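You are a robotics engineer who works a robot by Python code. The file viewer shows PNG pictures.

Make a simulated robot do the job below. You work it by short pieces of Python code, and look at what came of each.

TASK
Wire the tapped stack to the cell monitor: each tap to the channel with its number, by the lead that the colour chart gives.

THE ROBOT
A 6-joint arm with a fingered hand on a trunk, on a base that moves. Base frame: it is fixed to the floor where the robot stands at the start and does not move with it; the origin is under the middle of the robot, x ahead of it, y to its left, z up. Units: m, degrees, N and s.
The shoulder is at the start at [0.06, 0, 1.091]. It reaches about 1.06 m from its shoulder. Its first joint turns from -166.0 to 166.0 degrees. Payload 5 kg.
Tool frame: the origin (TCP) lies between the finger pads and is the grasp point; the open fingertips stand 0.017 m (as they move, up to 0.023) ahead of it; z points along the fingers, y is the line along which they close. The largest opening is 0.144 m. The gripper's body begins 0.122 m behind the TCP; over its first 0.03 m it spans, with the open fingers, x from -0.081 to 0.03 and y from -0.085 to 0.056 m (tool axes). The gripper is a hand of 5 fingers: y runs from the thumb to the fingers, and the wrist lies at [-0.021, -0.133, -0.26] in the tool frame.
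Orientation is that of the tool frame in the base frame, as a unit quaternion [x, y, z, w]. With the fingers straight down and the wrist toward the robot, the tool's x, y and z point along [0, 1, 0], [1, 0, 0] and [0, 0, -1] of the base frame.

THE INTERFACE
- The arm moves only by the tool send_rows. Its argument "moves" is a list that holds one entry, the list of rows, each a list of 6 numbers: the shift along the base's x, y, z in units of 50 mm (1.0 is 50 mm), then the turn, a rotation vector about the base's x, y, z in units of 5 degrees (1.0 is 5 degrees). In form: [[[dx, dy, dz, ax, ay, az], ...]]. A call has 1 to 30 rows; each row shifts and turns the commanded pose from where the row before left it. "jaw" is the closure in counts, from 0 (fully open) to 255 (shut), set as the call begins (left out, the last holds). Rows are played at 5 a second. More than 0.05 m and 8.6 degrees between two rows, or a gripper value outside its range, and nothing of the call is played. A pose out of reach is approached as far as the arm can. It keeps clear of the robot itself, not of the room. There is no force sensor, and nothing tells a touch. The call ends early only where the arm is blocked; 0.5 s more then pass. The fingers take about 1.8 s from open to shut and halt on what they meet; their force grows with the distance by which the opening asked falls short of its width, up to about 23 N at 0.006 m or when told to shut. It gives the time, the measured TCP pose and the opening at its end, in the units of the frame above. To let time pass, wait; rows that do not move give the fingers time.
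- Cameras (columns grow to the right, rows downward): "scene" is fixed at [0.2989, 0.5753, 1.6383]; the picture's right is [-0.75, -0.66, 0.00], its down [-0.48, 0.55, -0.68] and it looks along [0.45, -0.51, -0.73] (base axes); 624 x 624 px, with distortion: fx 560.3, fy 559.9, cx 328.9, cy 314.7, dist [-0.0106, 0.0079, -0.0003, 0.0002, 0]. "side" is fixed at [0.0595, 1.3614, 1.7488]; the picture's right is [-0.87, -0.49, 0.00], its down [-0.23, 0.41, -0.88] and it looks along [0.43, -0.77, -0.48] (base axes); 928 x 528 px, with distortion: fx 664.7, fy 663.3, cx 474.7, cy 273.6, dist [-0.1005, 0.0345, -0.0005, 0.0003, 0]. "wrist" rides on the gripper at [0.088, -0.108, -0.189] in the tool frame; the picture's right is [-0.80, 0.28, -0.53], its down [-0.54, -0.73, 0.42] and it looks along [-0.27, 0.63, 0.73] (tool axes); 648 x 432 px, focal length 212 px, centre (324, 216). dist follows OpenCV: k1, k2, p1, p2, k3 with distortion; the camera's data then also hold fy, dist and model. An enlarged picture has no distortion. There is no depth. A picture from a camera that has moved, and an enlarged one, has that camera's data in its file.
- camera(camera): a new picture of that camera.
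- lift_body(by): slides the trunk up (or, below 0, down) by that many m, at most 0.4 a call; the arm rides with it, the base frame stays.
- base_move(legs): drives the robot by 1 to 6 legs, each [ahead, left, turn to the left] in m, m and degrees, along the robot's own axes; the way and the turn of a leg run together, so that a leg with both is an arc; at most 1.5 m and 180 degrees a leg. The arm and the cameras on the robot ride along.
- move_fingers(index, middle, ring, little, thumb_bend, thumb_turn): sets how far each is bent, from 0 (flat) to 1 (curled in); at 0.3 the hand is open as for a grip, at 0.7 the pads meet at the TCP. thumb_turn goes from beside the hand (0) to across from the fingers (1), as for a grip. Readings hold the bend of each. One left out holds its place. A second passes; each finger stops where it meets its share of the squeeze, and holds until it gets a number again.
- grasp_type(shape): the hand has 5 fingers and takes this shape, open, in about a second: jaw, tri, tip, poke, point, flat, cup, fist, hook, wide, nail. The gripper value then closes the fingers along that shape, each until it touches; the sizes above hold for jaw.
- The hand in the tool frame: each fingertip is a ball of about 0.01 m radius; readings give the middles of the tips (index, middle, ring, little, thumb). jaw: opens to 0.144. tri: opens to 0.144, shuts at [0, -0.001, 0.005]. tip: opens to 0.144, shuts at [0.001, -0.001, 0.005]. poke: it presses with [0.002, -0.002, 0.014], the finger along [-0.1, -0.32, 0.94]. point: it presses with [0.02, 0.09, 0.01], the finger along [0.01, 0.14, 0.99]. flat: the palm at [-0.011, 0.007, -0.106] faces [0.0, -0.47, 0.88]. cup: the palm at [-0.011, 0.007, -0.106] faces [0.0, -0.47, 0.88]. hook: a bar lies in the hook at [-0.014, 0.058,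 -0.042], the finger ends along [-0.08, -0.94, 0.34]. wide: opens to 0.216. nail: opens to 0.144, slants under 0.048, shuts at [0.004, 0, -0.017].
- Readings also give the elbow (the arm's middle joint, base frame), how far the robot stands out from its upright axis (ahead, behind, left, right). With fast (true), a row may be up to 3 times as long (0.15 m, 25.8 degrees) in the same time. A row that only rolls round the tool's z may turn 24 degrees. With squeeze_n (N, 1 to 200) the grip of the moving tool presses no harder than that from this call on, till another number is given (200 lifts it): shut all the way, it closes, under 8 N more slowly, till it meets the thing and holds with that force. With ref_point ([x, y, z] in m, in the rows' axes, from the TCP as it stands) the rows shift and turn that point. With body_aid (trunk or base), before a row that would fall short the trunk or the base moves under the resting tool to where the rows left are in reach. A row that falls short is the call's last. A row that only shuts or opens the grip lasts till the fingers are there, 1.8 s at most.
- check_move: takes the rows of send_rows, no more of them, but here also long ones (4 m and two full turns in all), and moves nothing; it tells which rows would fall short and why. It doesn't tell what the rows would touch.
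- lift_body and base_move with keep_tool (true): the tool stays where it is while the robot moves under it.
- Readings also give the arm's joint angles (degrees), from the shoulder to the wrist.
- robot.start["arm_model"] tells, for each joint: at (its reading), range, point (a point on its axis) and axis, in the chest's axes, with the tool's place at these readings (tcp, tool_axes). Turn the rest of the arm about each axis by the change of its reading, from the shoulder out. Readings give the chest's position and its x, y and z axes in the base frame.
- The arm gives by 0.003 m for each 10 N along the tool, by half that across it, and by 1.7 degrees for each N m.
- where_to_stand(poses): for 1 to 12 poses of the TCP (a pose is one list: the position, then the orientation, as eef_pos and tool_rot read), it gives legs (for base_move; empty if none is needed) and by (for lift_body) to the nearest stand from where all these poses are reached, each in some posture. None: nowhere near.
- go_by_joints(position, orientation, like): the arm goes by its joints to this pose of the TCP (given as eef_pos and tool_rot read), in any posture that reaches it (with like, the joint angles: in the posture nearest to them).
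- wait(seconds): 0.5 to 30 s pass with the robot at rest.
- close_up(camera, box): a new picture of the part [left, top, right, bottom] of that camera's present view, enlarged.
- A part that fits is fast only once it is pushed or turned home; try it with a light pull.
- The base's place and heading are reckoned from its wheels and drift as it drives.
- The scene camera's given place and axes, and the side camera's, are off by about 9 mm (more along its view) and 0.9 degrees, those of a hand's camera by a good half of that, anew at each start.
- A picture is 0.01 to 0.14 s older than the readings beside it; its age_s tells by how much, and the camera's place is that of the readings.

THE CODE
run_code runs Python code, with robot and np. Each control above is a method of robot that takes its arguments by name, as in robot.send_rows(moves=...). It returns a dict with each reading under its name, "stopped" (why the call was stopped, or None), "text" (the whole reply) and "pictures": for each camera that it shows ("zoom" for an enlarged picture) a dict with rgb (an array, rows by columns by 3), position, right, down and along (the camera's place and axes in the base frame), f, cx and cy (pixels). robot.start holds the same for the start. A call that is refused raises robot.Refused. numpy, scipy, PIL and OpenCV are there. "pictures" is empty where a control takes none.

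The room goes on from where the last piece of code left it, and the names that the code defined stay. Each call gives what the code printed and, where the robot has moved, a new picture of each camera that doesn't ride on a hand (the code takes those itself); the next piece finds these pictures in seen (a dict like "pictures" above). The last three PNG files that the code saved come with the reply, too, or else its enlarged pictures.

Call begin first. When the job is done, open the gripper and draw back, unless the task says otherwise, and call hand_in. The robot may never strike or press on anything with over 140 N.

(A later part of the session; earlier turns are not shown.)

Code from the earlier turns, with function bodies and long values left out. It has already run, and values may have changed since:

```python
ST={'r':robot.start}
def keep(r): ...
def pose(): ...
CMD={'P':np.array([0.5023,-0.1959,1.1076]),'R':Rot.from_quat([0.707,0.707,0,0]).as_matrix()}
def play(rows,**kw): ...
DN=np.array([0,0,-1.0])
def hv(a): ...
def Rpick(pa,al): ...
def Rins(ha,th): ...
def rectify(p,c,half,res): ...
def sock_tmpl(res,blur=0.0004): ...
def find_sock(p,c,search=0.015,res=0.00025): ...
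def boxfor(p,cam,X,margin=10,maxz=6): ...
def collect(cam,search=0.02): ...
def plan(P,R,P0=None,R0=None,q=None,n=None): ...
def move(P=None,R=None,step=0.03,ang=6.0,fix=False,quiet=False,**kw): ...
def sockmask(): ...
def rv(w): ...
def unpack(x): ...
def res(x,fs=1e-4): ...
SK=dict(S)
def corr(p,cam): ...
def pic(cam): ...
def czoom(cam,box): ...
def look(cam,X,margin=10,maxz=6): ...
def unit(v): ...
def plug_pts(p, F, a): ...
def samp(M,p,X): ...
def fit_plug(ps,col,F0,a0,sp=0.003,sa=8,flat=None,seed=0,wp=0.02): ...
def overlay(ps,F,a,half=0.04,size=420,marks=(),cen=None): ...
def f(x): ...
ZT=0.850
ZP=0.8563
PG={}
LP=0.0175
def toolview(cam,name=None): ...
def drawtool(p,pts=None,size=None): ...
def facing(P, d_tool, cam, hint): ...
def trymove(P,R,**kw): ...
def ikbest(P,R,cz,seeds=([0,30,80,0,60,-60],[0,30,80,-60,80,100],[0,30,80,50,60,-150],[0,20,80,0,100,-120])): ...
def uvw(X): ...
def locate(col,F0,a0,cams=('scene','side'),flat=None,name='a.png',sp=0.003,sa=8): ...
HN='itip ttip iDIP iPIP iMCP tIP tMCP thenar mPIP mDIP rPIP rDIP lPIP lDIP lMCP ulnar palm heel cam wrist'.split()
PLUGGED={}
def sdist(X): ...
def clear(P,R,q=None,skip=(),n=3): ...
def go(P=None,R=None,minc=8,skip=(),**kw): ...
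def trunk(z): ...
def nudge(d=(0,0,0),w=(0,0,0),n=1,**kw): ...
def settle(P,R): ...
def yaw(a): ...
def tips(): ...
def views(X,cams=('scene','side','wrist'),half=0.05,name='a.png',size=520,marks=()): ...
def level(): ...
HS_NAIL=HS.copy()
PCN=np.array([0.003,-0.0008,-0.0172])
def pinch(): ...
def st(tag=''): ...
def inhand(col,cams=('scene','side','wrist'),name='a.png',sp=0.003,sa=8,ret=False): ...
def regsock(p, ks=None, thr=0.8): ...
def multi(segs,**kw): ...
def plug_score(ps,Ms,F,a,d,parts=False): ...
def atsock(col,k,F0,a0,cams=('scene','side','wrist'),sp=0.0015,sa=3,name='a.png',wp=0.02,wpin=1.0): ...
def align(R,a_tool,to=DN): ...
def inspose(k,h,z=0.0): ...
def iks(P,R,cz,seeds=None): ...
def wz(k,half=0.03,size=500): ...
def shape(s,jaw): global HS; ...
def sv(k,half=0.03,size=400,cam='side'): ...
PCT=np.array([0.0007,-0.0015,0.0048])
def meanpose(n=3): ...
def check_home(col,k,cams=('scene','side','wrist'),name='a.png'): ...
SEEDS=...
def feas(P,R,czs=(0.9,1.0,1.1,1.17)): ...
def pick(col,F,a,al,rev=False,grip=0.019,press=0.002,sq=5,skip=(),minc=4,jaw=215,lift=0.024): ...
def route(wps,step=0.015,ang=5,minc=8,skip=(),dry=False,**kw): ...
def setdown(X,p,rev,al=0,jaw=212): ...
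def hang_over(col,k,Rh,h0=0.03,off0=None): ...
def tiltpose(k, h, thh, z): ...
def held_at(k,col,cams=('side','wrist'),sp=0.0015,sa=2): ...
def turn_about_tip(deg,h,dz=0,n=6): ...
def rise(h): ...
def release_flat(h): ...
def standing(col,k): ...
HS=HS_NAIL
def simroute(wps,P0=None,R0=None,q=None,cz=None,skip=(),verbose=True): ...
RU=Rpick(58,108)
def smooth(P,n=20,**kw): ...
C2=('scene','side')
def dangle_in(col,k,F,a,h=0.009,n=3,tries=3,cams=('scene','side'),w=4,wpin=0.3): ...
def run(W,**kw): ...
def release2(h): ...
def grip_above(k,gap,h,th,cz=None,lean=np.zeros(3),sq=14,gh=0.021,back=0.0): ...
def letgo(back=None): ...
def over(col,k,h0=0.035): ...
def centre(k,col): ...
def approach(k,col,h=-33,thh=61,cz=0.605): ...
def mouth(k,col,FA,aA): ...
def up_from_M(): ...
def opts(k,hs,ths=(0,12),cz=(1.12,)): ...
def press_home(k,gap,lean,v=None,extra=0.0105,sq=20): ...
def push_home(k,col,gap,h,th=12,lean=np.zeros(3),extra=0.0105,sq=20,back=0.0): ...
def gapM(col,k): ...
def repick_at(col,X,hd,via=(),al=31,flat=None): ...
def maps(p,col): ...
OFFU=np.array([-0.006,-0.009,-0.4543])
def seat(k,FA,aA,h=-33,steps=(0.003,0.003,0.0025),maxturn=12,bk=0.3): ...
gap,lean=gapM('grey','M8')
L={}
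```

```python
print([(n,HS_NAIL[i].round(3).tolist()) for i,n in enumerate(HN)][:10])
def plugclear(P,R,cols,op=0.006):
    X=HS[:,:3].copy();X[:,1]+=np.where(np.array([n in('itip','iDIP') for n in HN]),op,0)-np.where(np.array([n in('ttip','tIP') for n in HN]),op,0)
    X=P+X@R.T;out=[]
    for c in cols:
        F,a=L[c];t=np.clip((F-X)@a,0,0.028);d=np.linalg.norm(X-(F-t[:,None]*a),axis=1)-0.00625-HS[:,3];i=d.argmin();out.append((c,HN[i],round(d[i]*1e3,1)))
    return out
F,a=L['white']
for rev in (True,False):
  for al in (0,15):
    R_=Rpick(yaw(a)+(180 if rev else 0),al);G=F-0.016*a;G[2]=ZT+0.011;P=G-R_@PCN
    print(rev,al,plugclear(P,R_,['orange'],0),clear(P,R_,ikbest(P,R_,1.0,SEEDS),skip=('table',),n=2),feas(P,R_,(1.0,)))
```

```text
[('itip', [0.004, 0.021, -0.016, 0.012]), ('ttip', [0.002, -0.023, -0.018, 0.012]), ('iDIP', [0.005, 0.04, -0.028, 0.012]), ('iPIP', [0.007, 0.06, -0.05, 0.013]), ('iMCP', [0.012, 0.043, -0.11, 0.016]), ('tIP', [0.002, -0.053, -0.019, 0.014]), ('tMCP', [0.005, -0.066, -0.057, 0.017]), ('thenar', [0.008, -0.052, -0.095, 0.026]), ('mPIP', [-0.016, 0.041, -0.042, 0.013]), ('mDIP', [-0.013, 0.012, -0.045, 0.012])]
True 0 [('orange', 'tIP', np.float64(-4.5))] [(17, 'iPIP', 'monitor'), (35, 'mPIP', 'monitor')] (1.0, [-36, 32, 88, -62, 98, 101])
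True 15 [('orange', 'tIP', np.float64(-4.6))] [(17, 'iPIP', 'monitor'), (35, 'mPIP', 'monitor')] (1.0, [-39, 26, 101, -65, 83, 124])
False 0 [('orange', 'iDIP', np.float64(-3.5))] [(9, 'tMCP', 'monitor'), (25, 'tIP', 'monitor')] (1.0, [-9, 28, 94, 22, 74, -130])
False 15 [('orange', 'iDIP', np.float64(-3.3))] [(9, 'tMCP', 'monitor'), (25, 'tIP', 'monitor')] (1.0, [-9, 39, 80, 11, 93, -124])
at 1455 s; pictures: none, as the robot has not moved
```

```python
shape('tip',255)
Rn=Rpick(97,0);G=np.array([0.616,0.197,ZT+0.0125]);P=G-Rn@PCT
run([(P+[0,0,0.08],Rn),(P+[0,0,0.02],Rn)],step=0.03,ang=7);d=meanpose(4)
go(P-d,Rn,step=0.005,minc=0);st()
nudge([-0.002,0.018,0],n=6);nudge([0,-0.004,0]);nudge([0,0,0.10],n=5)
run([([0.63,0.22,1.05],Rpick(170,0))],step=0.03,ang=7)
for c,nm in (('white','a.png'),('orange','b.png')):
    L[c]=locate(c,L[c][0]+([0,0.012,0] if c=='orange' else 0),L[c][1],cams=('scene','side'),flat=ZP,name=nm,sp=0.006,sa=10)
```

```text
pinch [0.6165 0.1979 0.8632] h 11.9 14.4 w 0.0001 [0.0026, 0.0049, 0.0062] [-0.001, -0.009, 0.0036] cmd-meas [-2.1 -0.6 -1.6] [-0.1  0.4 -0.1]
white F [0.6051 0.1761 0.8567] yaw -172.6 elev -0.6 [(1.08, 0.8), (0.96, 0.49)]
orange F [0.6007 0.2316 0.8567] yaw -179.8 elev -0.3 [(1.09, 0.97), (0.97, 0.86)]
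at 1475 s; pictures: scene, side, a.png, b.png
```

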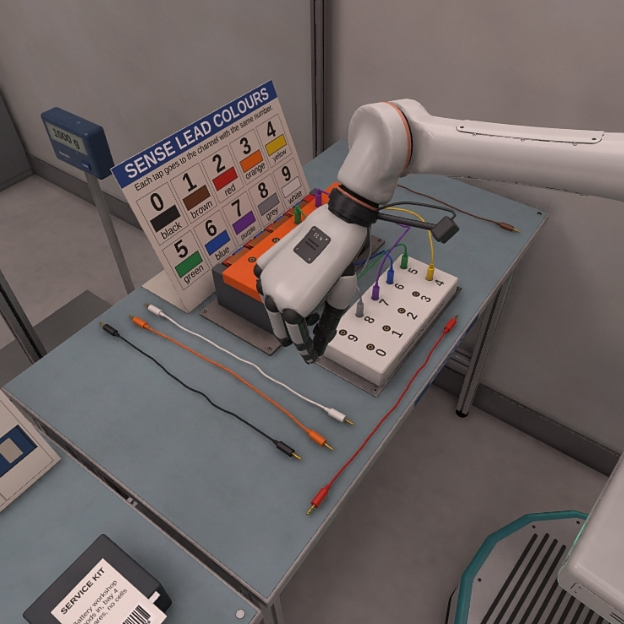

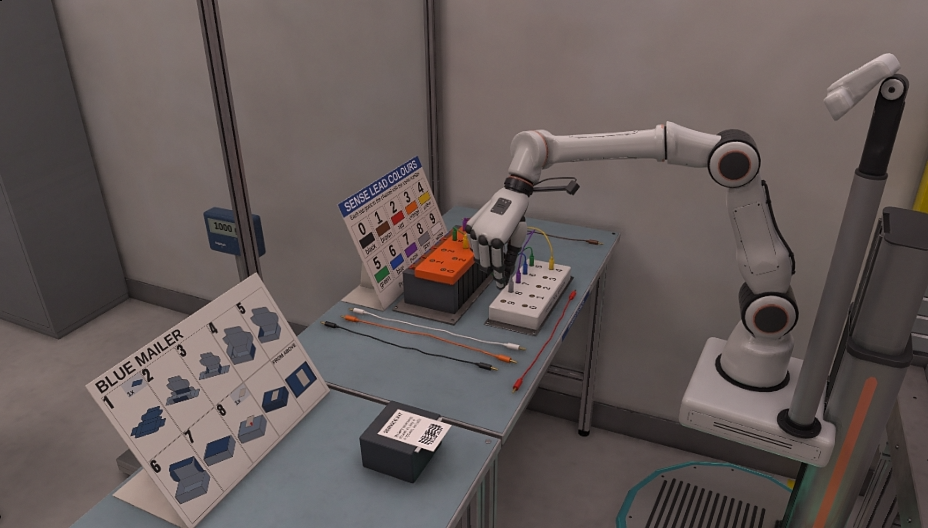

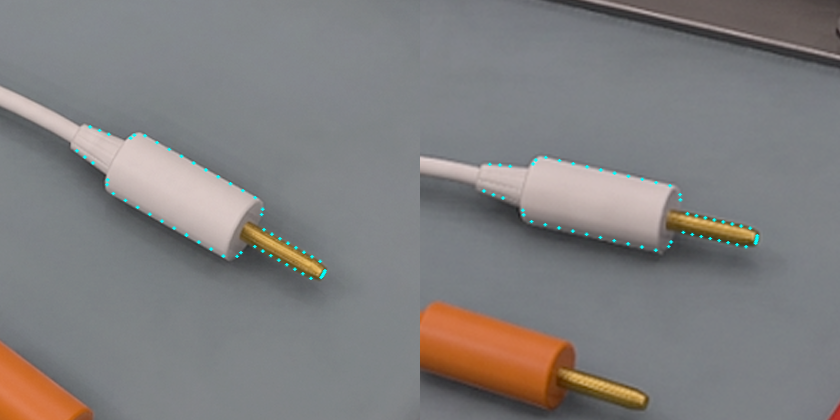

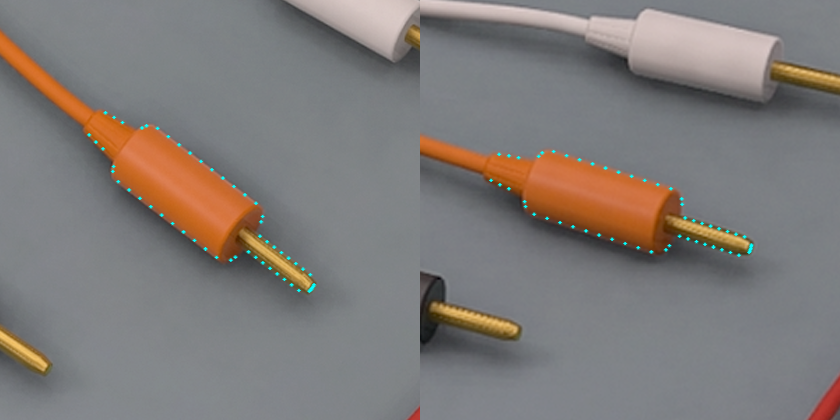

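```python
shape('nail',215)
for X,hd in (([0.65,0.385],160),([0.65,0.375],165),([0.63,0.375],165)):
    for al in (0,31):
        R2=Rpick(hd,al);P2=np.r_[X,ZT+0.012]-R2@PCN;print(X,hd,al,feas(P2,R2,(1.0,1.05)),clear(P2,R2,ikbest(P2,R2,1.0,SEEDS),skip=('table',),n=1))
pick('white',*L['white'],0,grip=0.016)
```

```text
[0.65, 0.385] 160 0 (1.0, [-29, 34, 85, 28, 44, -79]) [(109, 'iPIP', 'box')]
[0.65, 0.385] 160 31 (1.0, [-21, 52, 62, 28, 81, -82]) [(66, 'arm', 'lid')]
[0.65, 0.375] 165 0 (1.0, [-28, 35, 84, 29, 49, -86]) [(117, 'iPIP', 'box')]
[0.65, 0.375] 165 31 (1.0, [-21, 54, 57, 24, 88, -86]) [(59, 'arm', 'lid')]
[0.63, 0.375] 165 0 (1.0, [-29, 32, 88, 30, 47, -86]) [(115, 'iPIP', 'box')]
[0.63, 0.375] 165 31 (1.0, [-22, 51, 64, 26, 85, -87]) [(68, 'arm', 'lid')]
clear [(10, 'tMCP', 'monitor'), (25, 'tIP', 'monitor')]
down pinch [0.6211 0.1783 0.8626] h 11.8 13.4 w 0.0217 [0.0039, 0.0215, -0.0163] [0.0027, -0.0233, -0.0186] cmd-meas [-2.1  0.6 -1.5] [-0.9 -0.2  0.3]
shut pinch [0.6196 0.1781 0.8615] h 11.2 11.8 w 0.0097 [0.005, 0.0128, -0.0174] [0.0037, -0.0166, -0.0182] cmd-meas [-1.5 -0.2  0. ] [-0.5 -0.1  0.2]
up pinch [0.6207 0.1775 0.8836] h 32.4 34.9 w 0.0077 [0.0043, 0.0123, -0.0159] [0.0032, -0.0162, -0.0186] cmd-meas [-2.1  0.5  1.3] [-0.3 -0.   0.2]
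inhand F [ 19.3  -1.9 -13.1] theta 90.5 side -2.3 grip at -15.5 off [-0.1 -0.6 -4.2] w 0.0069 [(1.06, 0.19), (0.93, 0.13), (0.98, 0.17)]
at 1490 s; pictures: scene, side, a.png
```

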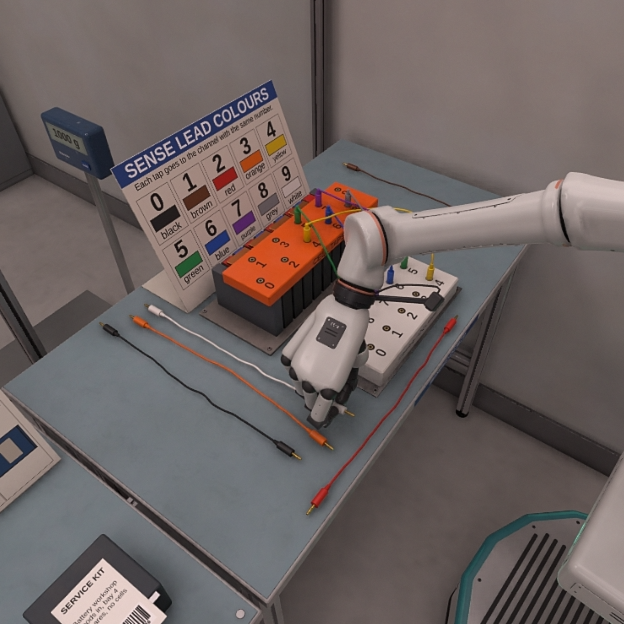

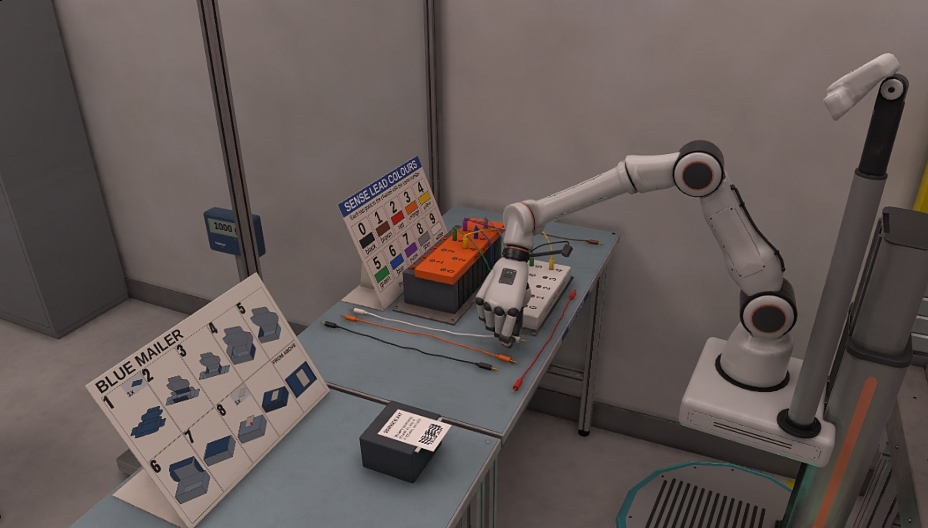

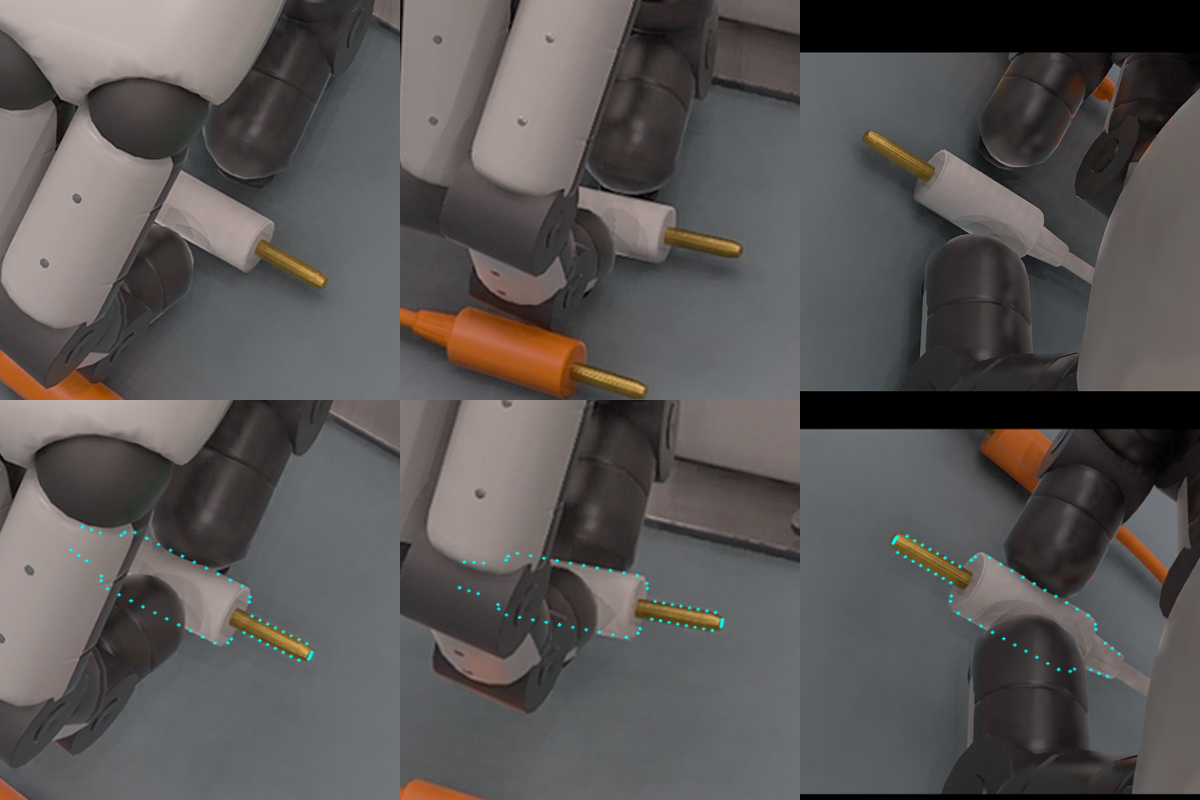

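```python
Fp,ap=repick_at('white',[0.64,0.375],160,[([0.63,0.2,0.96],Rpick(185,0)),([0.635,0.37,0.94],Rpick(162,0))],al=0,flat=ZP)
R2=Rpick(yaw(ap),31);P2=Fp-0.02*ap-R2@PCN
WL=[([0.70,0.34,0.99],Rpick(140,38)),([0.77,0.30,1.11],Rpick(112,68)),([0.84,0.26,1.22],Rpick(95,98)),([0.88,0.24,1.285],Rpick(88,108)),([0.88,0.24,1.33],Rpick(88,108)),([0.86,0.2,1.54],Rpick(80,108)),([0.93,-0.174,1.54],RU),([0.93,-0.174,1.42],RU)]
simroute([(P2+[0,0,0.05],R2)]+WL)
```

```text
set pinch [0.6407 0.3735 0.8623] h 11.3 13.4 w 0.0069 [0.0043, 0.0123, -0.0159] [0.0032, -0.016, -0.0182] cmd-meas [-1.8  0.6  2. ] [-0.4  0.2  0. ]
white F [0.6281 0.3817 0.8564] yaw 159.2 elev -0.5 [(1.0, 0.8), (0.81, 0.54), (0.87, 0.33)]
[0.641 0.378 0.89 ] [-21.  47.  64.  26.  84. -80.] True step 6 minJ5 54 (44, 'tIP', 'table')
[0.7  0.34 0.99] [-14.  41.  62.  29.  83. -62.] True step 3 minJ5 83 (60, 'tIP', 'table')
[0.77 0.3  1.11] [ -5.  36.  70.  57.  75. -45.] True step 3 minJ5 75 (100, 'ulnar', 'lid')
[0.84 0.26 1.22] [ -3.  34.  76.  92.  70. -43.] True step 5 minJ5 70 (111, 'lMCP', 'lid')
[0.88  0.24  1.285] [ -4.  35.  71. 105.  64. -40.] True step 5 minJ5 64 (144, 'wrist', 'T4')
[0.88 0.24 1.33] [ -4.  34.  67. 102.  60. -32.] True step 4 minJ5 60 (171, 'wrist', 'T4')
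[0.86 0.2  1.54] [-3. 28. 46. 82. 43.  7.] True step 6 minJ5 43 (211, 'wrist', 'T4')
[ 0.93  -0.174  1.54 ] [24. 45. 19. 71. 48. 21.] False step 11 minJ5 44 (263, 'wrist', 'wall')
[ 0.93  -0.174  1.42 ] [  22.   15.  113. -164.   77.  -66.] False step 232 minJ5 49 (263, 'wrist', 'wall')
at 1502 s; pictures: scene, side, b.png
```

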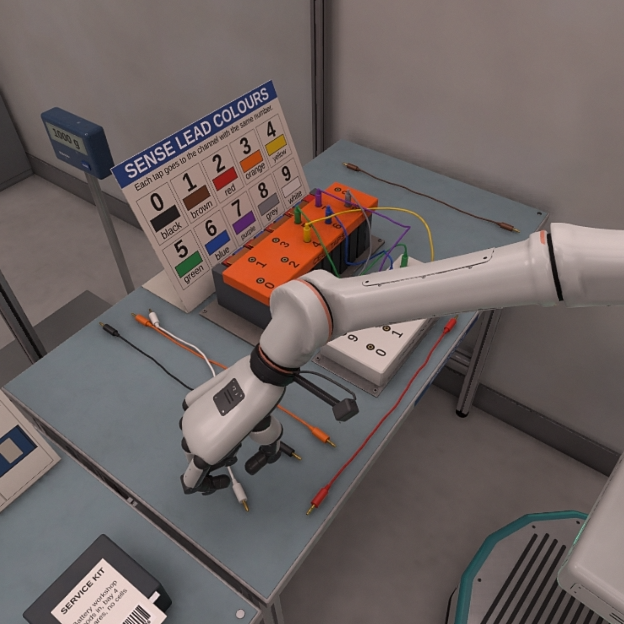

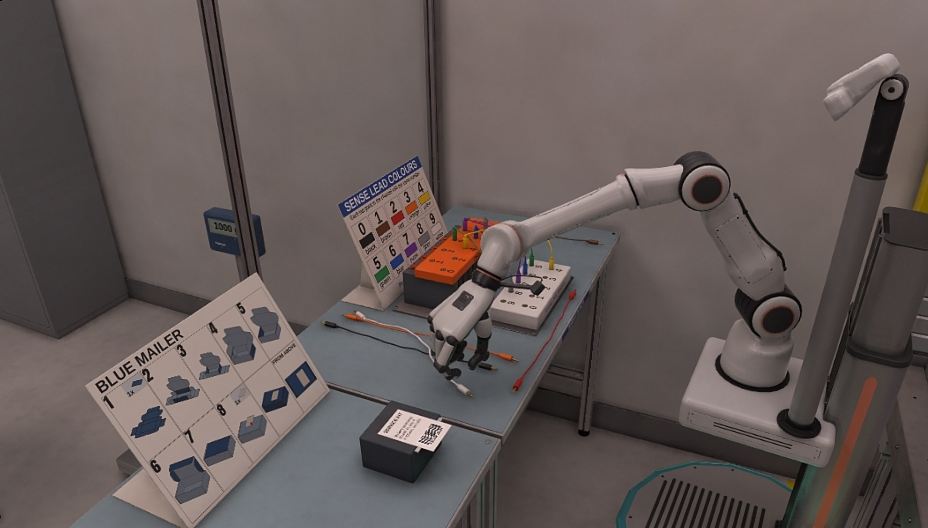

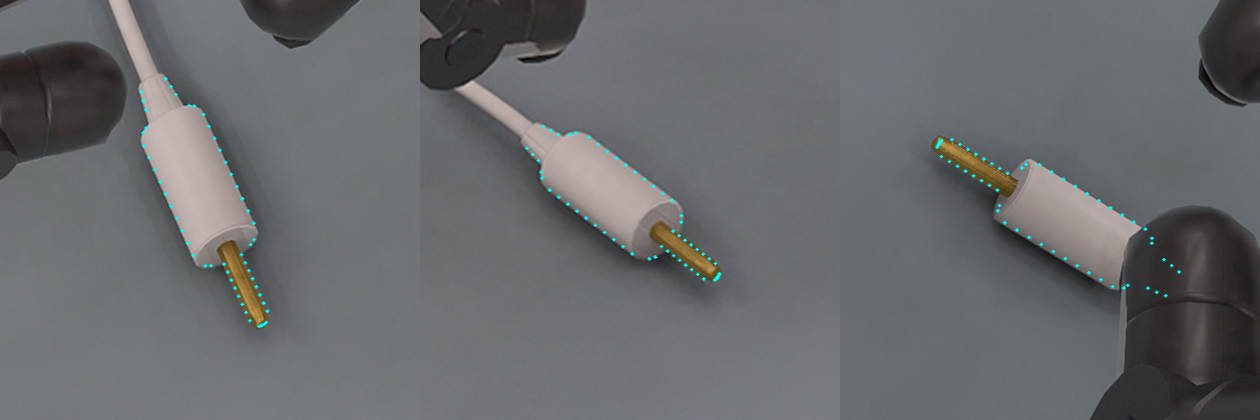

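```python
pick('white',Fp,ap,31,grip=0.021,press=0.0025)
WL=[([0.70,0.34,0.99],Rpick(140,38)),([0.77,0.30,1.11],Rpick(112,68)),([0.85,0.26,1.22],Rpick(95,98)),([0.91,0.245,1.285],Rpick(85,108))]
simroute(WL+[([0.92,0.245,1.33],Rpick(85,108)),1.08,([0.88,0.22,1.54],Rpick(75,108)),([0.88,0.05,1.54],RU),([0.93,-0.174,1.54],RU),([0.93,-0.174,1.42],RU)])
```

```text
clear [(68, 'wrist', 'lid'), (91, 'wrist', 'stack')]
down pinch [0.6485 0.3757 0.861 ] h 10.8 11.2 w 0.0234 [0.0038, 0.0224, -0.016] [0.0025, -0.0228, -0.0175] cmd-meas [-1.9 -0.2  0.6] [-0.2  0.1  0.2]
shut pinch [0.6466 0.3739 0.8615] h 11.3 11.7 w 0.0124 [0.0053, 0.0143, -0.016] [0.0035, -0.0187, -0.0177] cmd-meas [-1.7  0.1  0.8] [-0.2  0.1  0.2]
up pinch [0.6475 0.3739 0.8855] h 35.6 35.4 w 0.006 [0.0053, 0.0116, -0.0157] [0.0025, -0.0177, -0.0173] cmd-meas [-2.6 -0.8  0.2] [-0.2  0.1  0.2]
inhand F [17.7 -5.  -0.9] theta 58.8 side -4.5 grip at -20.0 off [ 3.2  0.4 -5.3] w 0.006 [(0.5, 0.34), (0.86, 0.49), (0.83, 0.19)]
[0.7  0.34 0.99] [-14.  41.  63.  29.  82. -63.] True step 3 minJ5 82 (43, 'tIP', 'table')
[0.77 0.3  1.11] [ -5.  35.  71.  57.  75. -45.] True step 3 minJ5 75 (100, 'ulnar', 'lid')
[0.85 0.26 1.22] [ -3.  36.  74.  91.  70. -42.] True step 5 minJ5 70 (111, 'lMCP', 'lid')
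[0.91  0.245 1.285] [ -5.  38.  66. 108.  59. -39.] True step 4 minJ5 59 (136, 'wrist', 'T4')
[0.92  0.245 1.33 ] [ -5.  40.  58. 104.  54. -29.] True step 5 minJ5 54 (161, 'wrist', 'T4')
trunk 1.08 [ -5.  42.  66. 109.  61. -42.] True
[0.88 0.22 1.54] [ -6.  24.  63. 105.  37. -18.] True step 4 minJ5 37 (185, 'lMCP', 'chart')
[0.88 0.05 1.54] [  5.  15.  77. 117.  33. -30.] True step 2 minJ5 33 (362, 'lMCP', 'chart')
[ 0.93  -0.174  1.54 ] [25. 37. 45. 89. 50. -5.] True step 5 minJ5 35 (263, 'wrist', 'wall')
[ 0.93  -0.174  1.42 ] [ 25.  34.  65. 103.  58. -31.] True step 5 minJ5 51 (263, 'wrist', 'wall')
at 1511 s; pictures: scene, side, a.png
```

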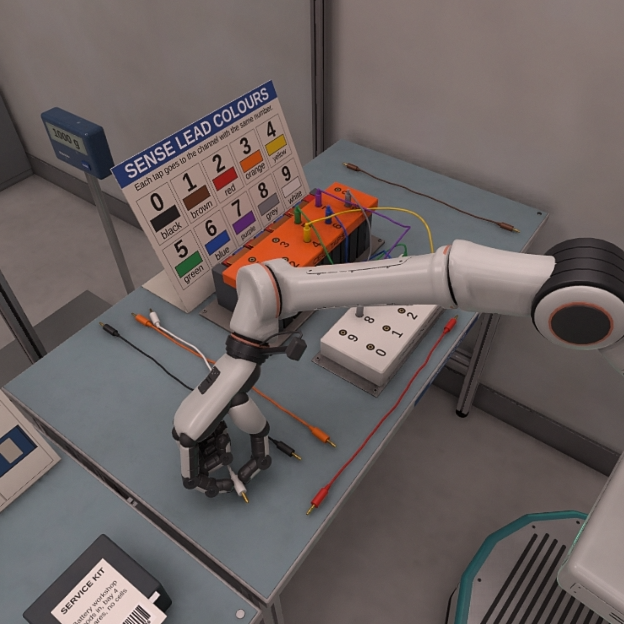

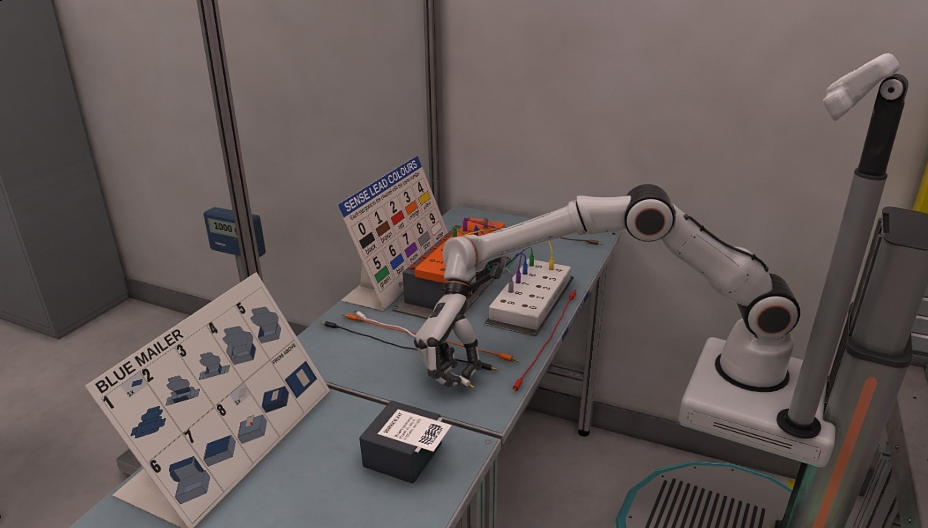

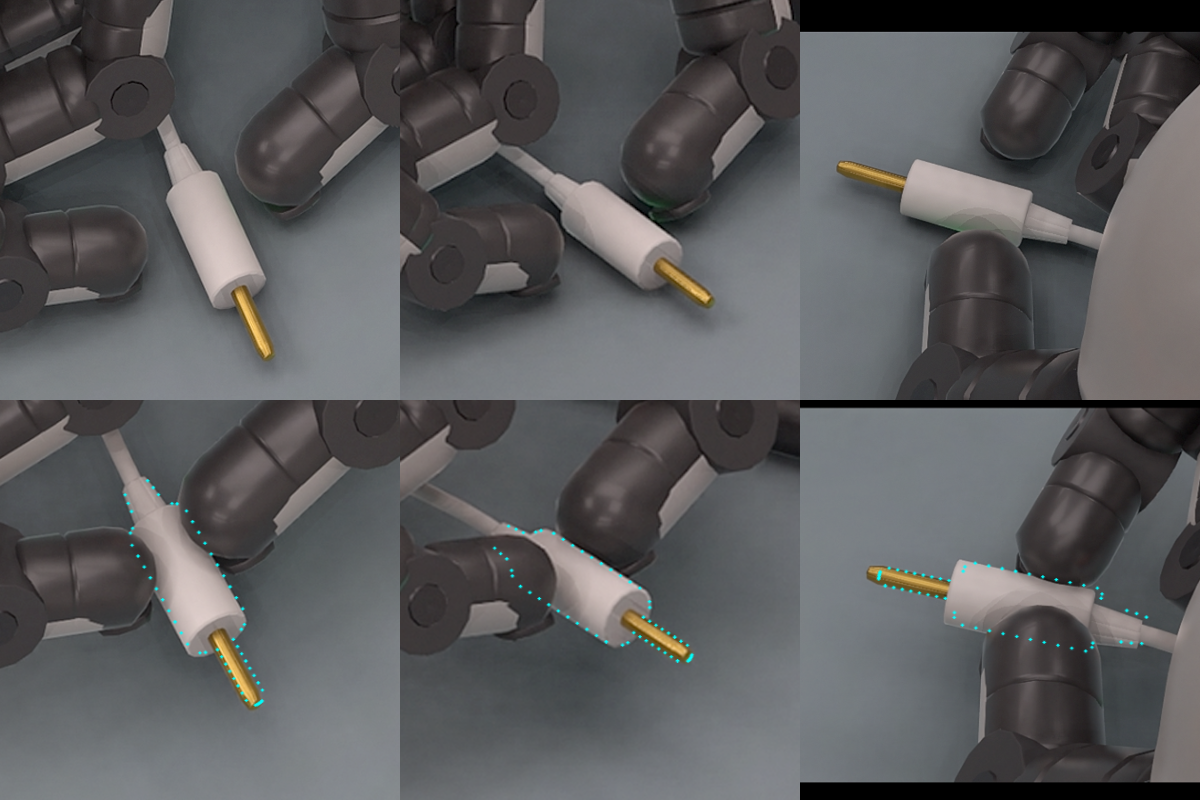

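```python
run(WL,step=0.012,ang=4)
run([([0.93,0.24,1.33],Rpick(85,108))],step=0.006);st()
_=views(np.array([0.95,0.24,0.88]),cams=C2,half=0.14,name='b.png',size=600)
```

```text
pinch [0.9262 0.2229 1.3264] h 476.6 476.3 w 0.0065 [0.0043, 0.0115, -0.0163] [0.0044, -0.0167, -0.0182] cmd-meas [-0.5 -0.3  2.3] [-0.3 -0.2  0.5]
at 1525 s; pictures: scene, side, b.png
```

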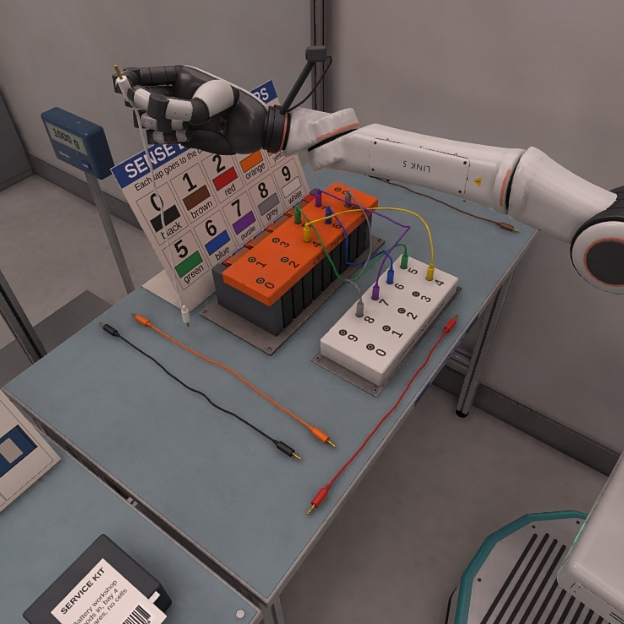

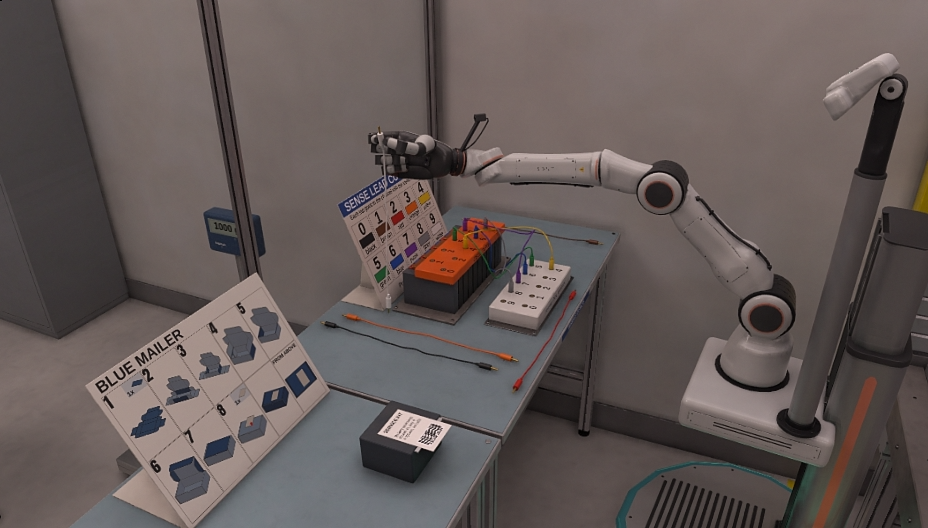

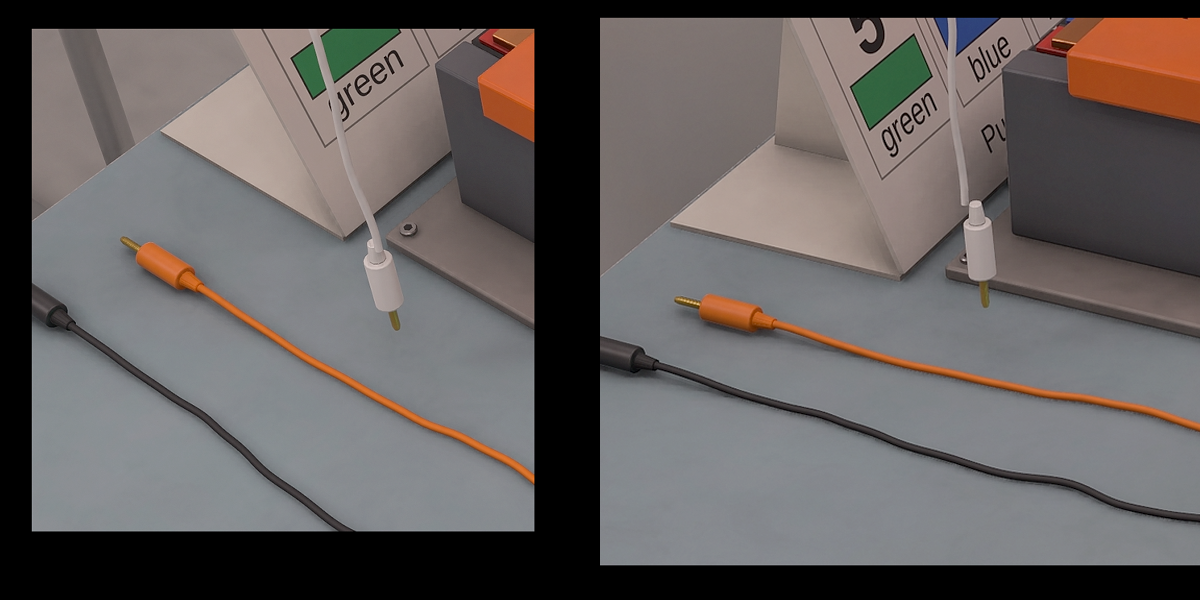

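```python
smooth([0.91,0.24,1.42],10);trunk(1.08);smooth([0.89,0.22,1.55],10)
run([([0.89,0.05,1.55],RU)],step=0.01,ang=2)
def over(col,k,h0=0.035,zt=1.54):
    if abs(CMD['P'][2]-zt)>0.015: smooth([CMD['P'][0],CMD['P'][1],zt],12)
    P=SK[k]-OFFU;smooth([P[0],P[1],zt],22);keep(robot.wait(seconds=2));smooth(P+[0,0,h0],12);keep(robot.wait(seconds=6))
    F,a=atsock(col,k,SK[k]+[0,0,h0+LP],DN,sp=0.006,sa=0.3,wp=0.005,cams=C2,wpin=0.5);F,a=atsock(col,k,F,DN,sp=0.002,sa=0.3,cams=C2,wpin=0.5);st();return F,a
FB,aB=over('white','T9')
```

```text
[0.91 0.24 1.42] [ -5.  38.  48.  94.  49. -12.] (183, 'lMCP', 'chart')
[0.89 0.22 1.55] [-3. 35. 46. 88. 49. -3.] (260, 'lMCP', 'chart')
[ 0.9309 -0.1743  1.54  ] [24. 37. 44. 89. 50. -5.] (258, 'arm', 'wall')
[ 0.9309 -0.1743  1.4668] [ 24.  34.  59.  99.  54. -22.] (258, 'arm', 'wall')
T9 tip-socket [-0.42 -4.6  39.24] tilt [-0.3  0.4] [(0.73, 0.64), (0.61, 0.44)] []
T9 tip-socket [-0.2  -4.94 39.06] tilt [-0.2  0.1] [(0.72, 0.63), (0.65, 0.39)] []
 pinch [ 0.9208 -0.1865  1.4676] h 619.1 616.2 w 0.0036 [0.0046, 0.0106, -0.0144] [0.0026, -0.0154, -0.0177] cmd-meas [-0.7 -0.3 -2.4] [-0.2 -0.1  0.4]
at 1555 s; pictures: scene, side, a.png
```

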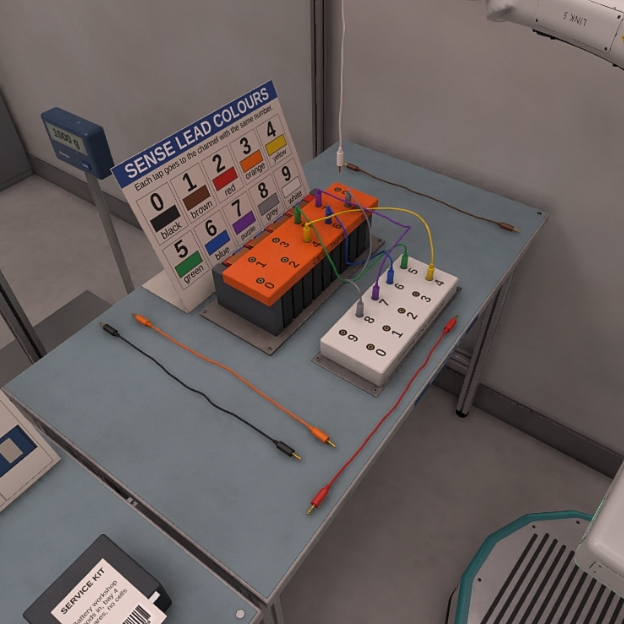

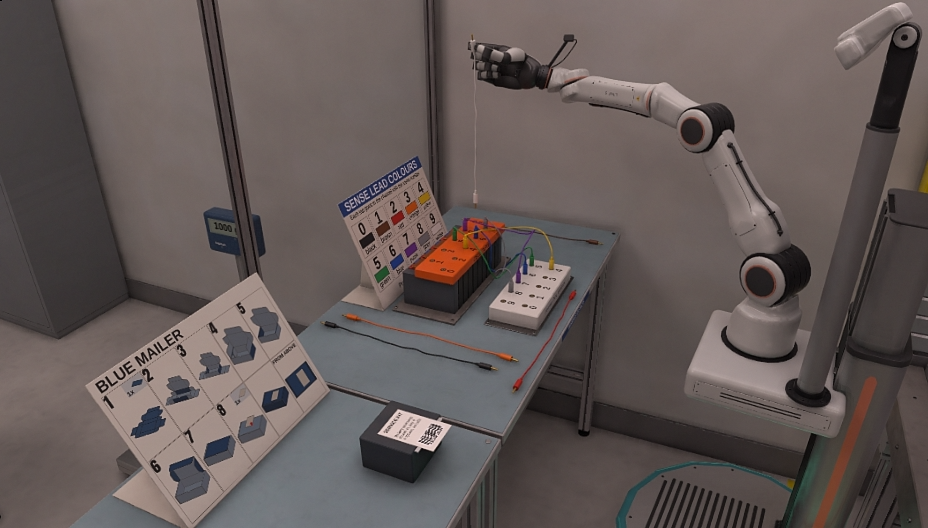

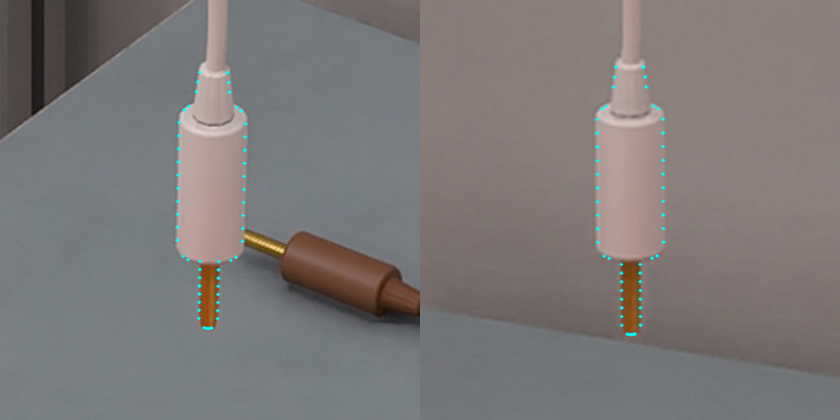

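```python
dangle_in('white','T9',FB,aB,tries=2,wpin=0.5)
```

```text
T9 tip-socket [-0.71  0.48  8.  ] tilt [-0.1  0.1] [(0.58, 0.56), (0.75, 0.5)] []
T9 tip-socket [ 1.13 -1.02  9.3 ] tilt [-0.1  0.1] [(0.69, 0.57), (0.75, 0.52)] []
T9 tip-socket [-0.14  0.45  8.21] tilt [-0.1  0.1] [(0.62, 0.57), (0.72, 0.5)] []
T9 tip-socket [-0.12  0.4  -3.63] tilt [-1.4 -2.9] [(0.29, 0.48), (0.46, 0.49)] []
IN [-0.0064 -0.0138 -0.4514]
at 1582 s; pictures: scene, side, a.png
```

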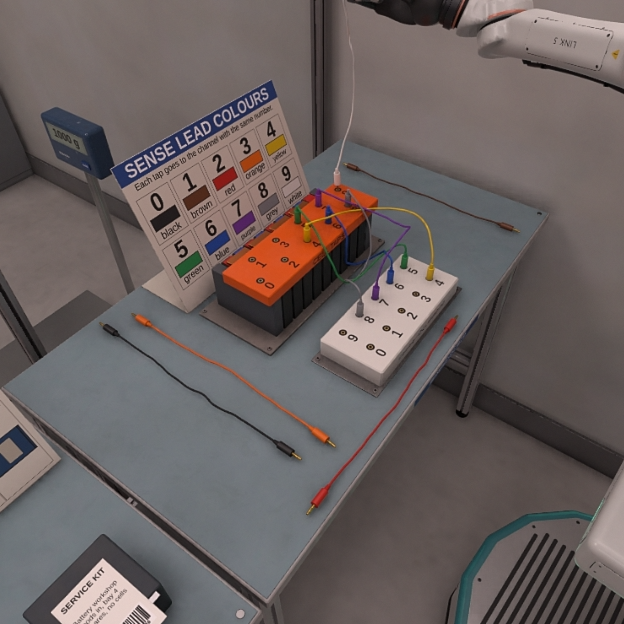

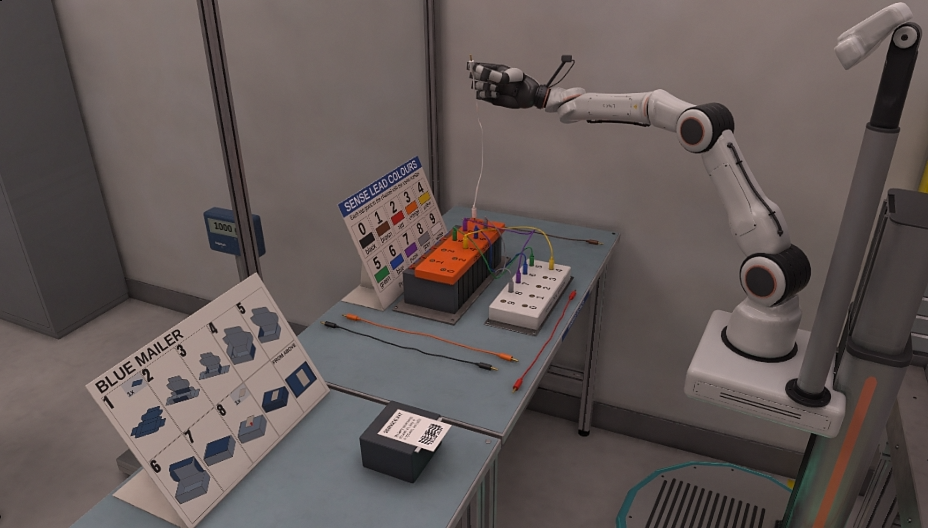

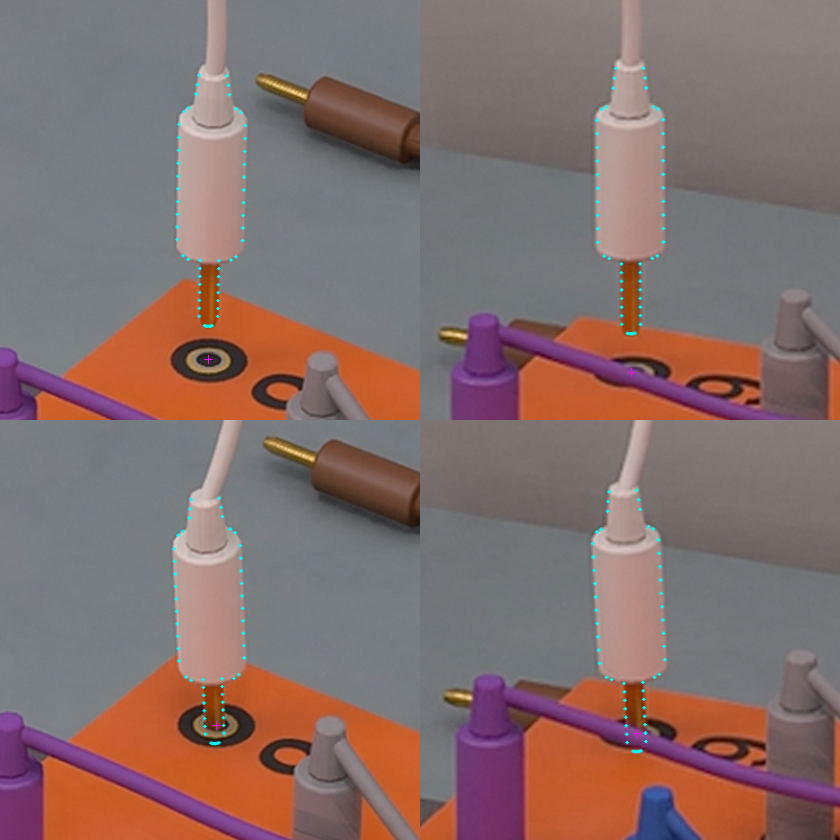

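```python
W=[([0.90,-0.14,1.35],Rpick(58,102)),([0.86,-0.09,1.28],Rpick(60,75)),([0.81,-0.04,1.21],Rpick(90,25)),([0.77,0.0,1.15],Rins(-45,15)),0.91,([0.735,0.035,1.06],Rins(-38,38)),0.74,([0.72,0.055,0.99],Rins(-35,50)),0.66]
run(W,step=0.015,ang=5)
inhand('white',cams=('side','wrist'));st()
for h in (-33,-25,-18):
    P,R=inspose('M9',h,-0.008);print(h,clear(P,R,n=3,skip=('monitor',)),[q.round() for q in iks(P,R,0.605)])
_=views(np.array([0.82,-0.07,1.0]),cams=C2,half=0.16,name='b.png',size=620)
```

```text
inhand F [18.  -3.7  0.6] theta 64.6 side -1.8 grip at -19.4 off [ 4.1  0.7 -8.6] w 0.003 [(0.88, 0.06), (1.14, 0.18)]
 pinch [0.705  0.061  0.9957] h 143.4 148.0 w 0.003 [0.0063, 0.0111, -0.0148] [0.0029, -0.0158, -0.0178] cmd-meas [0. 0. 0.] [0. 0. 0.]
-33 [(25, 'tIP', 'M8'), (31, 'ttip', 'M8'), (61, 'itip', 'M8')] [array([-17., -12.,  95., -30.,  32., -58.])]
-25 [(18, 'tIP', 'M8'), (28, 'ttip', 'M8'), (54, 'tMCP', 'M8')] [array([-12., -13.,  96.,  -1.,  30., -87.])]
-18 [(12, 'tIP', 'M8'), (25, 'ttip', 'M8'), (48, 'tMCP', 'M8')] [array([  -7.,  -13.,   96.,   21.,   35., -113.]), array([  -7.,  -13.,   96., -142.,  -35.,   85.])]
at 1602 s; pictures: scene, side, a.png, b.png
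```

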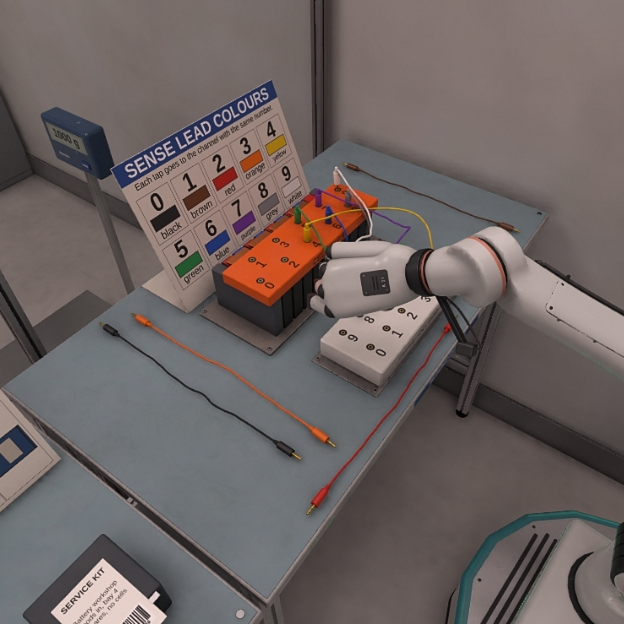

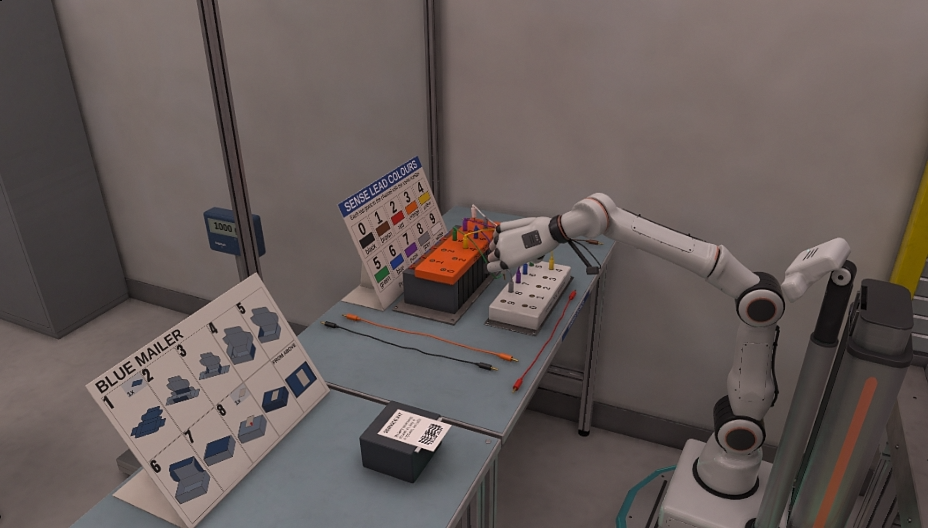

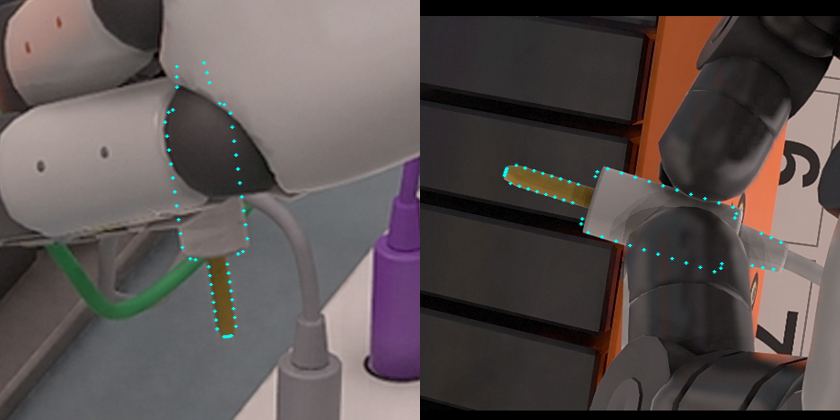

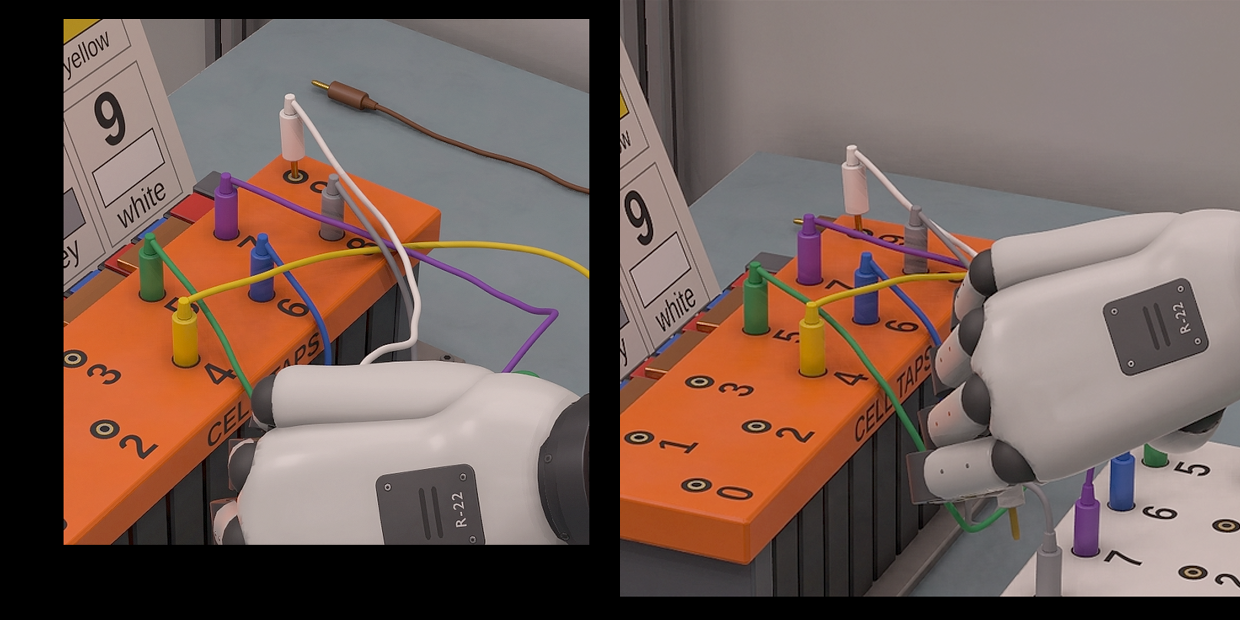

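```python
FA,aA=approach('M9','white',thh=59)
v=np.hstack([ST['im'],ST['im2']])
e=SK['M9']-(FA+LP*aA)
if np.linalg.norm(e[:2])<0.0016: FA,aA=mouth('M9','white',FA,aA)
_=views(np.array([0.85,-0.10,1.0]),cams=C2,half=0.12,name='b.png',size=520)
```

```text
M9 tip-socket [0.34 2.03 5.86] tilt [-3.6  3.9] [(0.58, 0.02), (1.12, 0.14)] [[('M9', 0.92)]]
kin [-0.48  0.84  5.57]
M9 tip-socket [-0.03 -0.85  3.52] tilt [-4.3  4.1] [(0.54, 0.02), (1.12, 0.16)] [[('M0', 0.96), ('M9', 0.93)]]
kin [-0.95 -2.98  3.18]
 pinch [0.7022 0.0592 0.9363] h 85.8 86.9 w 0.0027 [0.0052, 0.0113, -0.0154] [0.0043, -0.0153, -0.0178] cmd-meas [ 0.7  1.5 -0. ] [-0.3  0.1  0.3]
M9 tip-socket [ 0.17  0.04 -1.62] tilt [-5.5  3.7] [(0.31, 0.02), (1.0, 0.26)] [[('M0', 0.97), ('M9', 0.88)]]
kin [-0.25 -0.88 -3.52]
at 1610 s; pictures: scene, side, a.png, b.png
```

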